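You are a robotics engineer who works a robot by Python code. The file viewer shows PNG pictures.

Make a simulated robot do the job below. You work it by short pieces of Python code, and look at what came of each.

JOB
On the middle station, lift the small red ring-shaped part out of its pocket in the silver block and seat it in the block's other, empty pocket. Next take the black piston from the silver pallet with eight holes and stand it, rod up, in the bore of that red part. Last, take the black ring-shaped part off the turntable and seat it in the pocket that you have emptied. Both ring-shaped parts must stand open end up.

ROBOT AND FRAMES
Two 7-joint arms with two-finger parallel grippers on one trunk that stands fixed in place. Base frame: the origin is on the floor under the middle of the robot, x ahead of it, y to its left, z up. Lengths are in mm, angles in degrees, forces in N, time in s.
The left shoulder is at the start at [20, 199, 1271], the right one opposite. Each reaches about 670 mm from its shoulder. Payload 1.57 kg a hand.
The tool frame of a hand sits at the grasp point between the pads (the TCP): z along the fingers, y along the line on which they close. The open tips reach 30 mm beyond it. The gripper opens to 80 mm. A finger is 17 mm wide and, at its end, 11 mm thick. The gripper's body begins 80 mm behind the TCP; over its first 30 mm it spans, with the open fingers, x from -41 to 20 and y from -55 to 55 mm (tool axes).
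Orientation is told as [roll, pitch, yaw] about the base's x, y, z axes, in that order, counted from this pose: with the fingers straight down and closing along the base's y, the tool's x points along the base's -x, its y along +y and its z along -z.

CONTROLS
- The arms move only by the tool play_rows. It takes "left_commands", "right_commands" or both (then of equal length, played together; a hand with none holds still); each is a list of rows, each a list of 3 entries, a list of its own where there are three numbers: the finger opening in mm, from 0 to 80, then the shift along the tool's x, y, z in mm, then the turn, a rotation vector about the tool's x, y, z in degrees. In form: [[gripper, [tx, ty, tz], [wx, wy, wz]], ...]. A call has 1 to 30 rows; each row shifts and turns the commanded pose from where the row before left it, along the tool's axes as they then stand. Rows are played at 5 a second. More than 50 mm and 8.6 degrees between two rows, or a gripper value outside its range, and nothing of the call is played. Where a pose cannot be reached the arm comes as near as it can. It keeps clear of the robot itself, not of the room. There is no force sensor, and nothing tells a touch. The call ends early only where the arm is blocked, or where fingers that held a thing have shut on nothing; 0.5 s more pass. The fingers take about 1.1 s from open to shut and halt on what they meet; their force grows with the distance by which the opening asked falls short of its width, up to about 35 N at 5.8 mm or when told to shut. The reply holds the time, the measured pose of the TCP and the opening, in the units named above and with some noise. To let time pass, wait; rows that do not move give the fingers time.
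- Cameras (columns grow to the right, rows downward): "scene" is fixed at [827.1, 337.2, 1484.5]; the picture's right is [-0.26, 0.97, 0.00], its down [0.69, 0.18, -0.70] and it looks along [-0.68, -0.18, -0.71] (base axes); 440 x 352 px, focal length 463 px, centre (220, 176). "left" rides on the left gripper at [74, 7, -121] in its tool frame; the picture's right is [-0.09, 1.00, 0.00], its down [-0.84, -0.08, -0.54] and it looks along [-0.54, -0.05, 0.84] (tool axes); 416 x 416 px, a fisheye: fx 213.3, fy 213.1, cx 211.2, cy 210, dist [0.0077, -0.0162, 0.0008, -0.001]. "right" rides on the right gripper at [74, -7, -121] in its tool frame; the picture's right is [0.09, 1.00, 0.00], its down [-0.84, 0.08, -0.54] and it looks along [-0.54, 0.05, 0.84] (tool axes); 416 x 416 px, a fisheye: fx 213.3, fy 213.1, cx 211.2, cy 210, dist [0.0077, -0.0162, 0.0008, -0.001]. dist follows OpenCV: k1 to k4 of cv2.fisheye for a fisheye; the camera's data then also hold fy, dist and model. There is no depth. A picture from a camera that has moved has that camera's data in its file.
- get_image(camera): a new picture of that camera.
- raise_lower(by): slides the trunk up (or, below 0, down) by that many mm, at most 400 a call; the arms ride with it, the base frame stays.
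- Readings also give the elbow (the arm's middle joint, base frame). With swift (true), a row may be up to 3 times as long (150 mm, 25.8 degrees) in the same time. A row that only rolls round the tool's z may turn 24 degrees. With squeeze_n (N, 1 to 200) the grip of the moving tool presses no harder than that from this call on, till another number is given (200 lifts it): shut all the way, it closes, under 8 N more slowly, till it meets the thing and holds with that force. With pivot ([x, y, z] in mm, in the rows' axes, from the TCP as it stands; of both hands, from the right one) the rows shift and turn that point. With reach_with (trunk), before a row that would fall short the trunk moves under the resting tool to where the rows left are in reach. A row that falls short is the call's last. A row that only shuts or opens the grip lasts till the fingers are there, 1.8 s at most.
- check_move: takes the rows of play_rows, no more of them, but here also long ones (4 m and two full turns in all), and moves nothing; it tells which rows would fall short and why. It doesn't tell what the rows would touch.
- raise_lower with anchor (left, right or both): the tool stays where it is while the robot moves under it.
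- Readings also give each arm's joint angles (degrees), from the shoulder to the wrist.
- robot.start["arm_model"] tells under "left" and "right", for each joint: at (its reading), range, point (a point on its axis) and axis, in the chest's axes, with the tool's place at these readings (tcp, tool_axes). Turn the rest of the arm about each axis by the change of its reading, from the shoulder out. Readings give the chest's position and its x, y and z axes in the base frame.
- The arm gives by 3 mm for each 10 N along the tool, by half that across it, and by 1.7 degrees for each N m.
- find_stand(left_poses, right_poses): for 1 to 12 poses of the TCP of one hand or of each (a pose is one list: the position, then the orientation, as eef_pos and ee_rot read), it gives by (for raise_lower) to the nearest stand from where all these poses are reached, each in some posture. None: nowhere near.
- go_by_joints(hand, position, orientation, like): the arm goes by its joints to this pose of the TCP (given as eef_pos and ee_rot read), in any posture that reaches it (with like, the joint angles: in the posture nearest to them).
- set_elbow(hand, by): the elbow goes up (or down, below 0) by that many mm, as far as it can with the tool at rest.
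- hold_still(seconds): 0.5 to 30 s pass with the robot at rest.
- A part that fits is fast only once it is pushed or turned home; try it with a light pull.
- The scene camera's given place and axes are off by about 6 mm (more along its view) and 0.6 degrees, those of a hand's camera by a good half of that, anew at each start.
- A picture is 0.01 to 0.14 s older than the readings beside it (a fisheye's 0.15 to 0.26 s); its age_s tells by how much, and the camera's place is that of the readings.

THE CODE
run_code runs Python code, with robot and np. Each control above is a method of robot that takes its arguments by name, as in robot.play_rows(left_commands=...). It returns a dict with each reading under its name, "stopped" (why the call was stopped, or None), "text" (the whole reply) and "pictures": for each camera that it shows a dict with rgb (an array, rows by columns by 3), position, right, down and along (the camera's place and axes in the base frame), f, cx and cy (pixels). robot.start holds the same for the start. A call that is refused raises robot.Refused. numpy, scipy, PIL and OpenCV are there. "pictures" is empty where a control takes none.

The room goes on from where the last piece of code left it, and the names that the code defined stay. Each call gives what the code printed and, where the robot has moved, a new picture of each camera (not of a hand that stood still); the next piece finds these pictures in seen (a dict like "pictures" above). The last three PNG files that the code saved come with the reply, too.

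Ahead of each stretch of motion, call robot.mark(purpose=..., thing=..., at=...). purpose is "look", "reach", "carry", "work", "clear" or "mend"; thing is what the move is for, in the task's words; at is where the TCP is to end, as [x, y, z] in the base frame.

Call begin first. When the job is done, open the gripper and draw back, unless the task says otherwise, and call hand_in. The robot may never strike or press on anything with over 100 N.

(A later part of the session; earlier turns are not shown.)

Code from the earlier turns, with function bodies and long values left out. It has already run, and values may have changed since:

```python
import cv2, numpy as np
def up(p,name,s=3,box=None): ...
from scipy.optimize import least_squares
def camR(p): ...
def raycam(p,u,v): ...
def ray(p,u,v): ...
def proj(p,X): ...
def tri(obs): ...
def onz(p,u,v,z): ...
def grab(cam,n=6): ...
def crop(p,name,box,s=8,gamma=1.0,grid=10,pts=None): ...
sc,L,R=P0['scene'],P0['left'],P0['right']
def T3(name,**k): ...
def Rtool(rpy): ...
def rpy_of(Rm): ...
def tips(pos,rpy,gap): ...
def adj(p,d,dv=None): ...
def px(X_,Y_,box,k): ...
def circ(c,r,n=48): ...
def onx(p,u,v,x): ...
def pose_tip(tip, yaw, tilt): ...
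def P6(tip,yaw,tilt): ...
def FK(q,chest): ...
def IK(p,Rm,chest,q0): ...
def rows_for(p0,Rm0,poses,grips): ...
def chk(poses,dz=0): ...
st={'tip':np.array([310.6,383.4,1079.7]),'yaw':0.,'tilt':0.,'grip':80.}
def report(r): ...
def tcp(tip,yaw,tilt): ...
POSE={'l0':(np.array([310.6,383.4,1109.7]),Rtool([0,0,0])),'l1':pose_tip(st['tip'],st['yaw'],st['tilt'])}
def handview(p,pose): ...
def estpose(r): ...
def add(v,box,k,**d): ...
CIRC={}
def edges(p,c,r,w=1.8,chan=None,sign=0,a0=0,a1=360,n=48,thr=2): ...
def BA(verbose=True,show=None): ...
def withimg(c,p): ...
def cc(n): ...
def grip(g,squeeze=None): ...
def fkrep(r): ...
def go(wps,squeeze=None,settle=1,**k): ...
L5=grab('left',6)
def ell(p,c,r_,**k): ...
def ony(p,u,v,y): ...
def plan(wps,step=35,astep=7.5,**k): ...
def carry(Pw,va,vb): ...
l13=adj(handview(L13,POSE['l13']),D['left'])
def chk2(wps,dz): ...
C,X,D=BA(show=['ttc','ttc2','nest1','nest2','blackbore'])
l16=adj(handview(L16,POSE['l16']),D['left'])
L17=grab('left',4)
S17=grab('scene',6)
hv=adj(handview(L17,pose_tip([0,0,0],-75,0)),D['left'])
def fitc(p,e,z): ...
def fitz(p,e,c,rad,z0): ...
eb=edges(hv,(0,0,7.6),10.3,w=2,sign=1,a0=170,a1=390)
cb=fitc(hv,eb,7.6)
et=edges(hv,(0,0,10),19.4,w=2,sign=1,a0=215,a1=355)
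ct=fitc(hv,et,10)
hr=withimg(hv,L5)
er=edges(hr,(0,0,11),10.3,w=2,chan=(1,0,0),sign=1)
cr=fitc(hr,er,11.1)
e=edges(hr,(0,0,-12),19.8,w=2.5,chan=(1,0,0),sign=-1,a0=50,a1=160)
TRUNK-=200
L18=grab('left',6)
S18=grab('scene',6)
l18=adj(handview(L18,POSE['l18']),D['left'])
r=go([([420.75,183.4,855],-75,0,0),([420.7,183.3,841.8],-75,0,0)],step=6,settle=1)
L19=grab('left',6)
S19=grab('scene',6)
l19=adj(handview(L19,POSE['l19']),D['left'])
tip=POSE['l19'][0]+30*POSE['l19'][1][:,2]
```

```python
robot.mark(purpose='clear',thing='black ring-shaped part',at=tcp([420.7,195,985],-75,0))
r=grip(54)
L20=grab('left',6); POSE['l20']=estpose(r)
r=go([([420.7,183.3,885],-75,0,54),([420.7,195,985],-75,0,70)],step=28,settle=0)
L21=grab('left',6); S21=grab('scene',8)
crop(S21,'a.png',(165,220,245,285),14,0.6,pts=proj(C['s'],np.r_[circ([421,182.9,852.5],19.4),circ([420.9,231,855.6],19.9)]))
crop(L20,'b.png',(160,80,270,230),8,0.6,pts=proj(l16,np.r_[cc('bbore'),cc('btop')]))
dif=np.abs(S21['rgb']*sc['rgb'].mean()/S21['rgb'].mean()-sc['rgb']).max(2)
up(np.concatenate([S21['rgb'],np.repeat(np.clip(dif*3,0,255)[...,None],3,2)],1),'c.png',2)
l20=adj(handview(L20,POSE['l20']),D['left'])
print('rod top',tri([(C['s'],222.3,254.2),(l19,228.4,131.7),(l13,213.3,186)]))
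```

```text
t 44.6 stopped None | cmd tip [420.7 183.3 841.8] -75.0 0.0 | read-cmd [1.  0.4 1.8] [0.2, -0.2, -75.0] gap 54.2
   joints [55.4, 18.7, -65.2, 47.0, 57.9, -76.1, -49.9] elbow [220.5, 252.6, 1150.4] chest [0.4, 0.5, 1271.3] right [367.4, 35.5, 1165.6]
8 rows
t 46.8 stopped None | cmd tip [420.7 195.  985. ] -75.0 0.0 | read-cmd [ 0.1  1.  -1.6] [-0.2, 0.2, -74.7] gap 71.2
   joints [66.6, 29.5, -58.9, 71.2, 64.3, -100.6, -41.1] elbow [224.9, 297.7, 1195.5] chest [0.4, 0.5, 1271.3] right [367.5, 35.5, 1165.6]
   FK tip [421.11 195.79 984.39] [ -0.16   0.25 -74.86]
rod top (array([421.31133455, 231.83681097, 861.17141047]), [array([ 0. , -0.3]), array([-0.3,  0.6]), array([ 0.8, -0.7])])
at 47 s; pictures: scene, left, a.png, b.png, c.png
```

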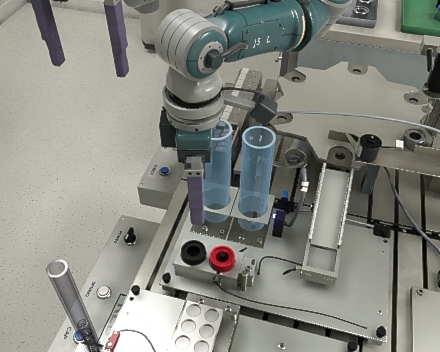

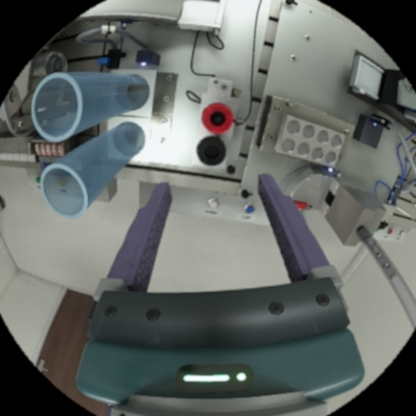

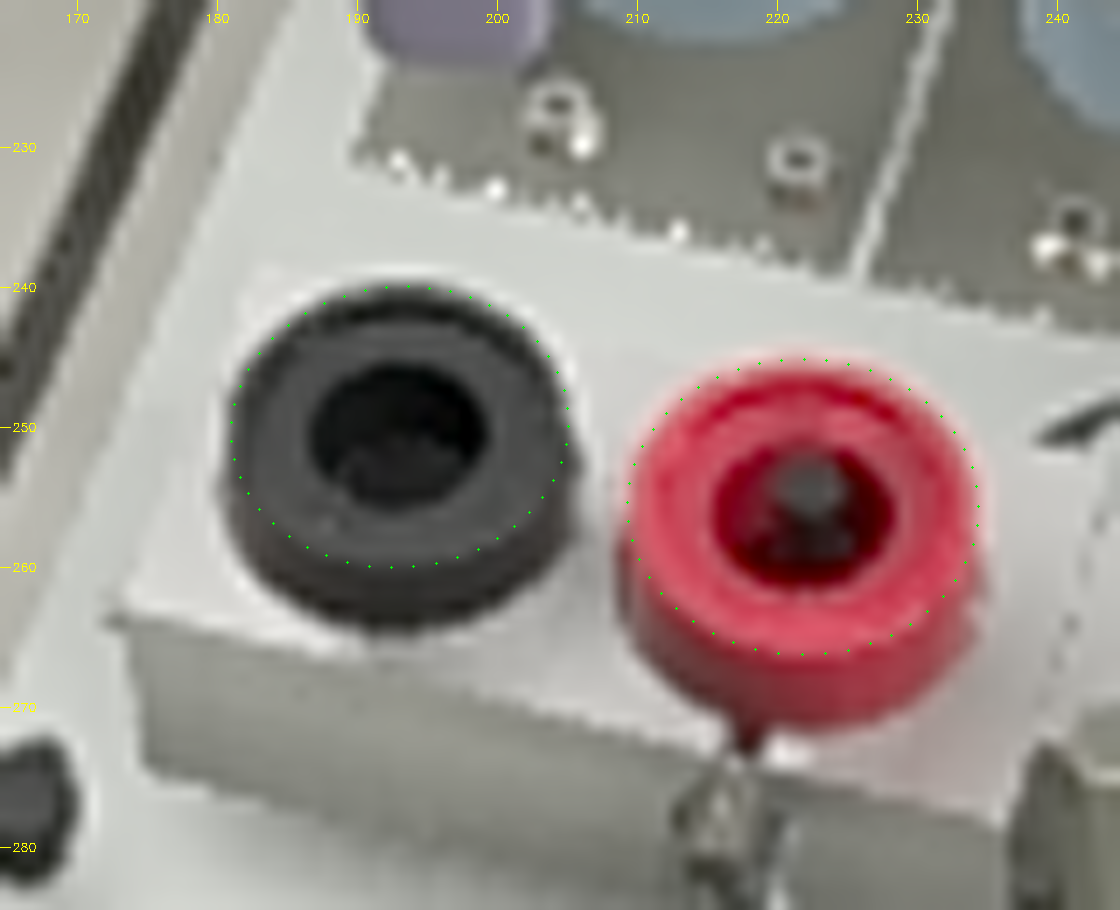

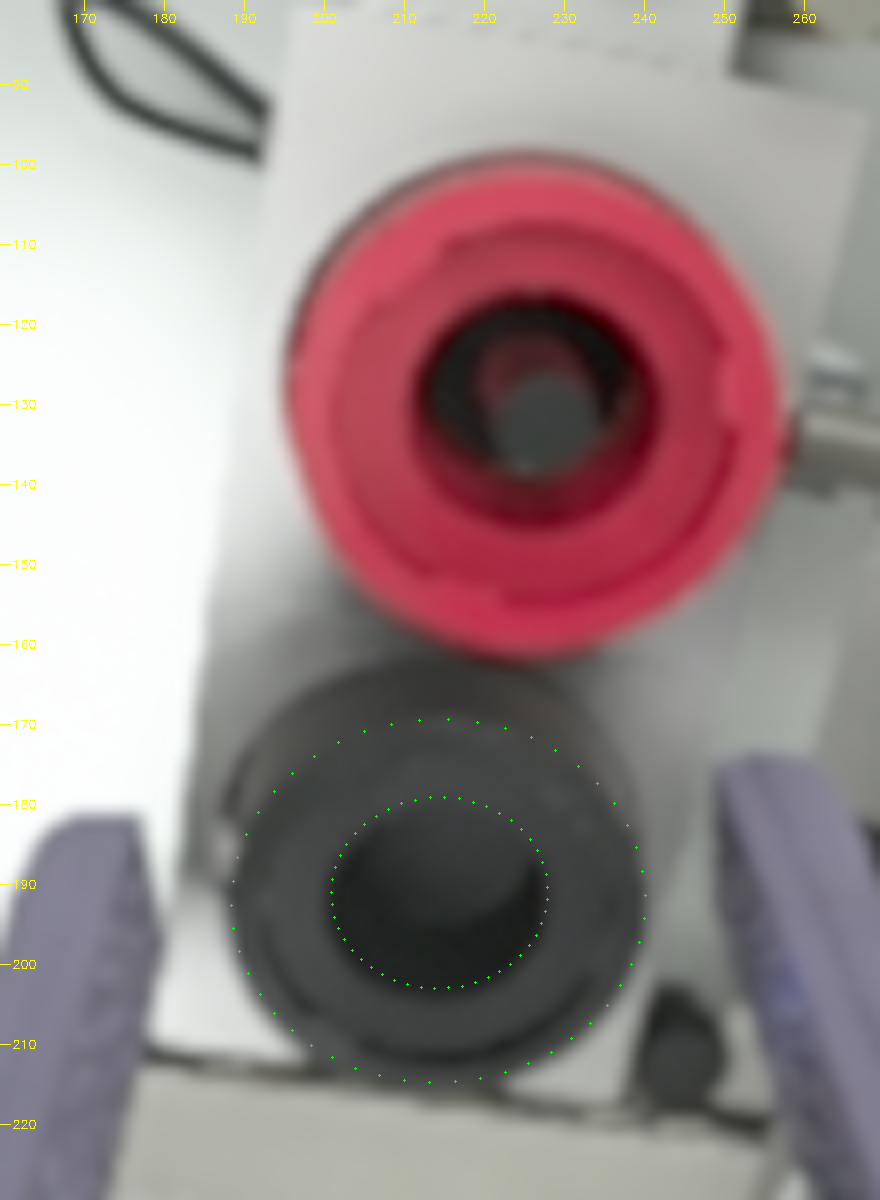

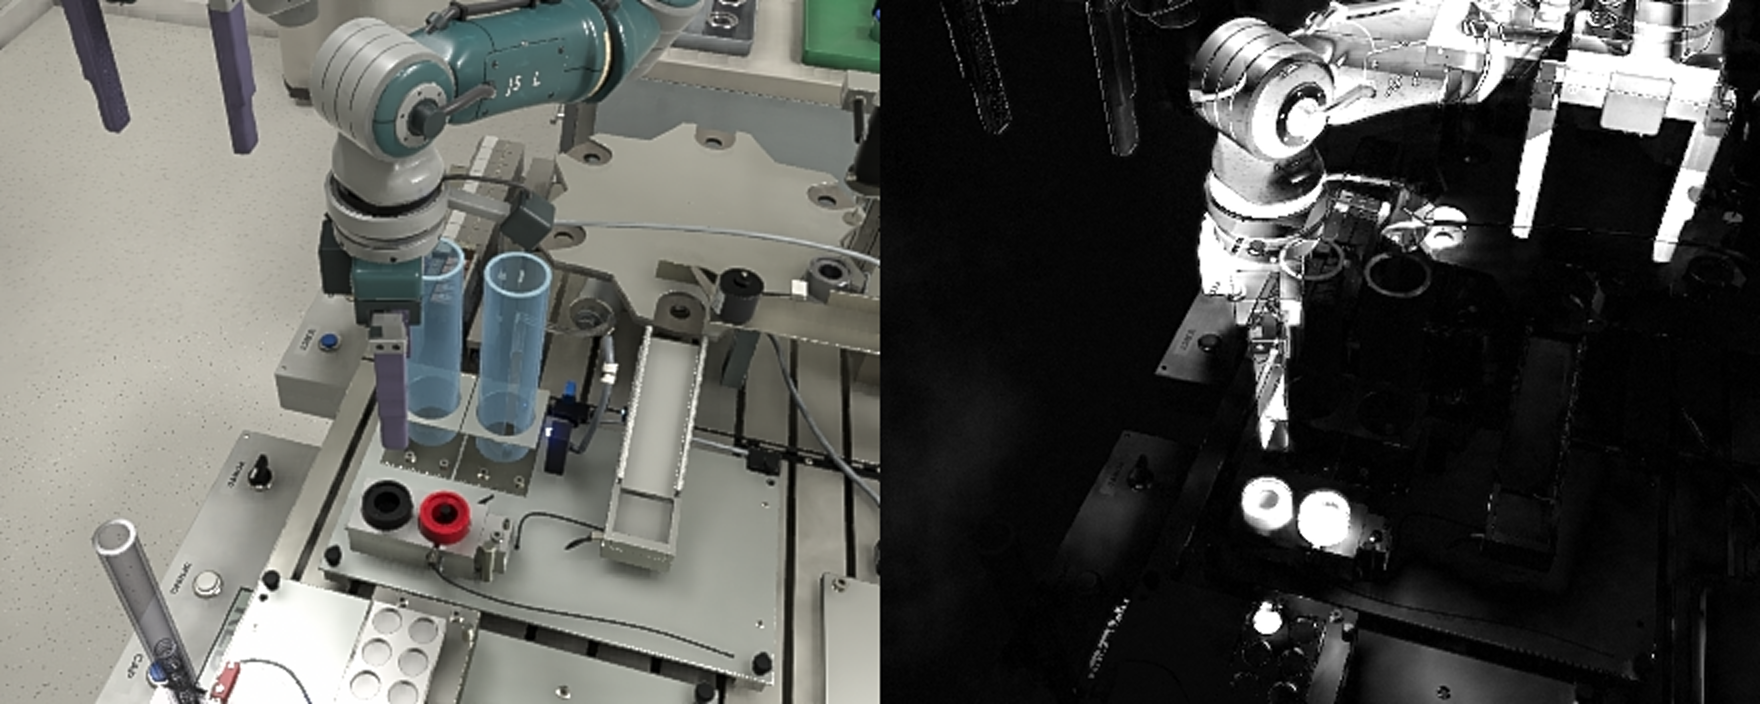

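```python
e=edges(hr,(cr[0][0],cr[0][1],-7),10.4,w=2.5,chan=(1,-1,0),sign=1,a0=235,a1=335,n=20,thr=.5)
for rad in (10.45,10.0,9.5): print('bore floor z for radius',rad,fitz(hr,e,cr[0],rad,-7)[0]+842.2)
e=edges(hr,(cr[0][0],cr[0][1],-7),10.4,w=2.5,chan=(1,0,0),sign=1,a0=235,a1=335,n=20,thr=.5)
for rad in (10.45,10.0,9.5): print(' (red channel)',rad,fitz(hr,e,cr[0],rad,-7)[0]+842.2)
dc=carry(CIRC['disc']['init'][:3],'l10','l11')
ed=edges(C['l11'],dc-[0,0,4.5],8.9,w=2,chan=(1,-1,0),sign=1,a0=20,a1=190,n=24); 
for z in (-4,-5,-6): print('disc bottom',z,fitc(C['l11'],ed,dc[2]+z),dc[:2])
ed=edges(l20,(421.3,231.6,841.3),8.9,w=2,chan=(1,0,0),sign=1,a0=180,a1=400,n=36,thr=1); print('disc top now',fitc(l20,ed,841.3))
ed=edges(l20,(421.3,231.6,861.2),3.7,w=1.5,chan=(0,1,0),sign=-1,n=36,thr=1); print('rod top now',fitc(l20,ed,861.2))
crop(l20,'a.png',(200,105,255,160),16,0.5,pts=proj(l20,np.r_[circ([421.3,231.6,841.3],8.9),circ([421.3,231.6,861.2],3.7,16)]))
crop(hr,'b.png',(190,168,240,215),16,0.6,pts=proj(hr,circ([*cr[0][:2],836.5-842.2],10.45)))
```

```text
bore floor z for radius 10.45 836.3900000000001
bore floor z for radius 10.0 837.32
bore floor z for radius 9.5 838.35
 (red channel) 10.45 837.25
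 (red channel) 10.0 838.1700000000001
 (red channel) 9.5 839.21
disc bottom -4 (array([420.43, 231.15,   9.24]), 0.29) [421.08819855 230.74648563]
disc bottom -5 (array([420.65, 230.19,   9.31]), 0.29) [421.08819855 230.74648563]
disc bottom -6 (array([420.86, 229.24,   9.38]), 0.29) [421.08819855 230.74648563]
disc top now (array([420.86, 232.24,  10.08]), 0.58)
rod top now (array([421.48, 231.58,   4.19]), 0.2)
at 47 s; pictures: a.png, b.png
```

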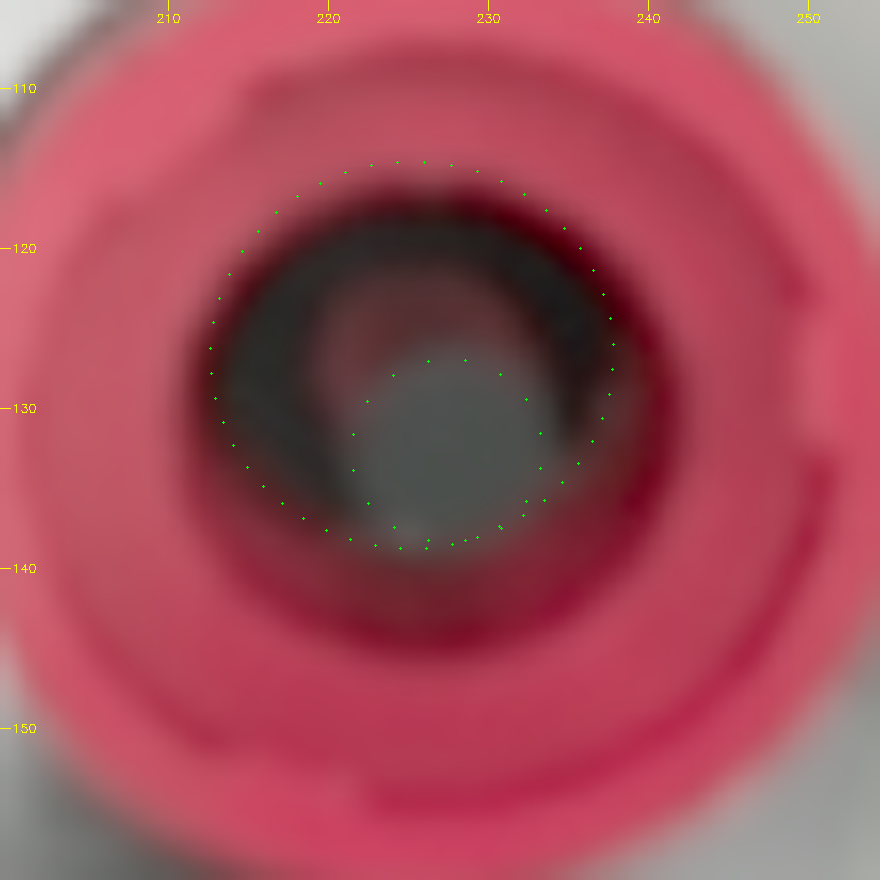

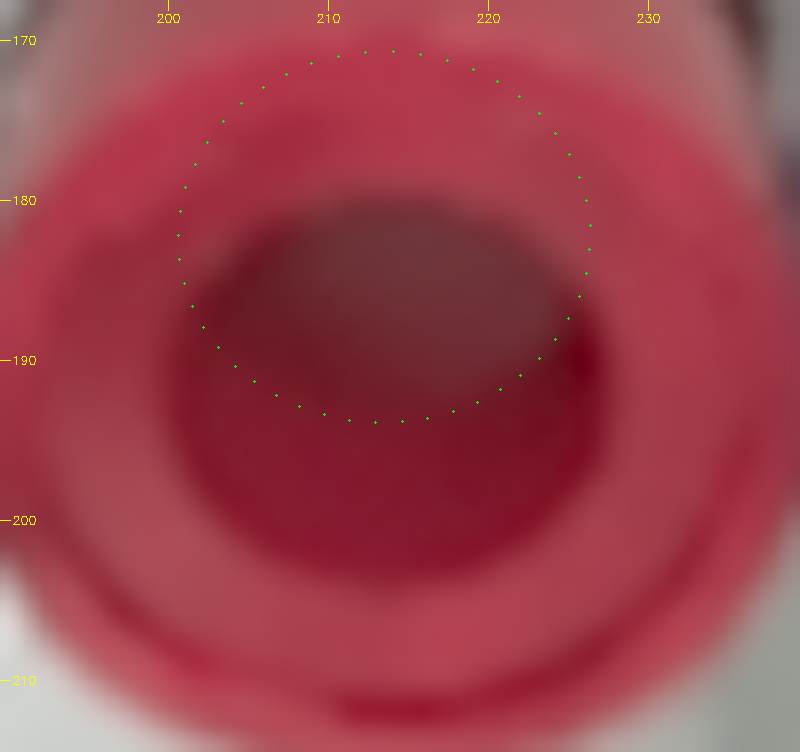

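Request:
hand_in()

```text
Handed in.
```

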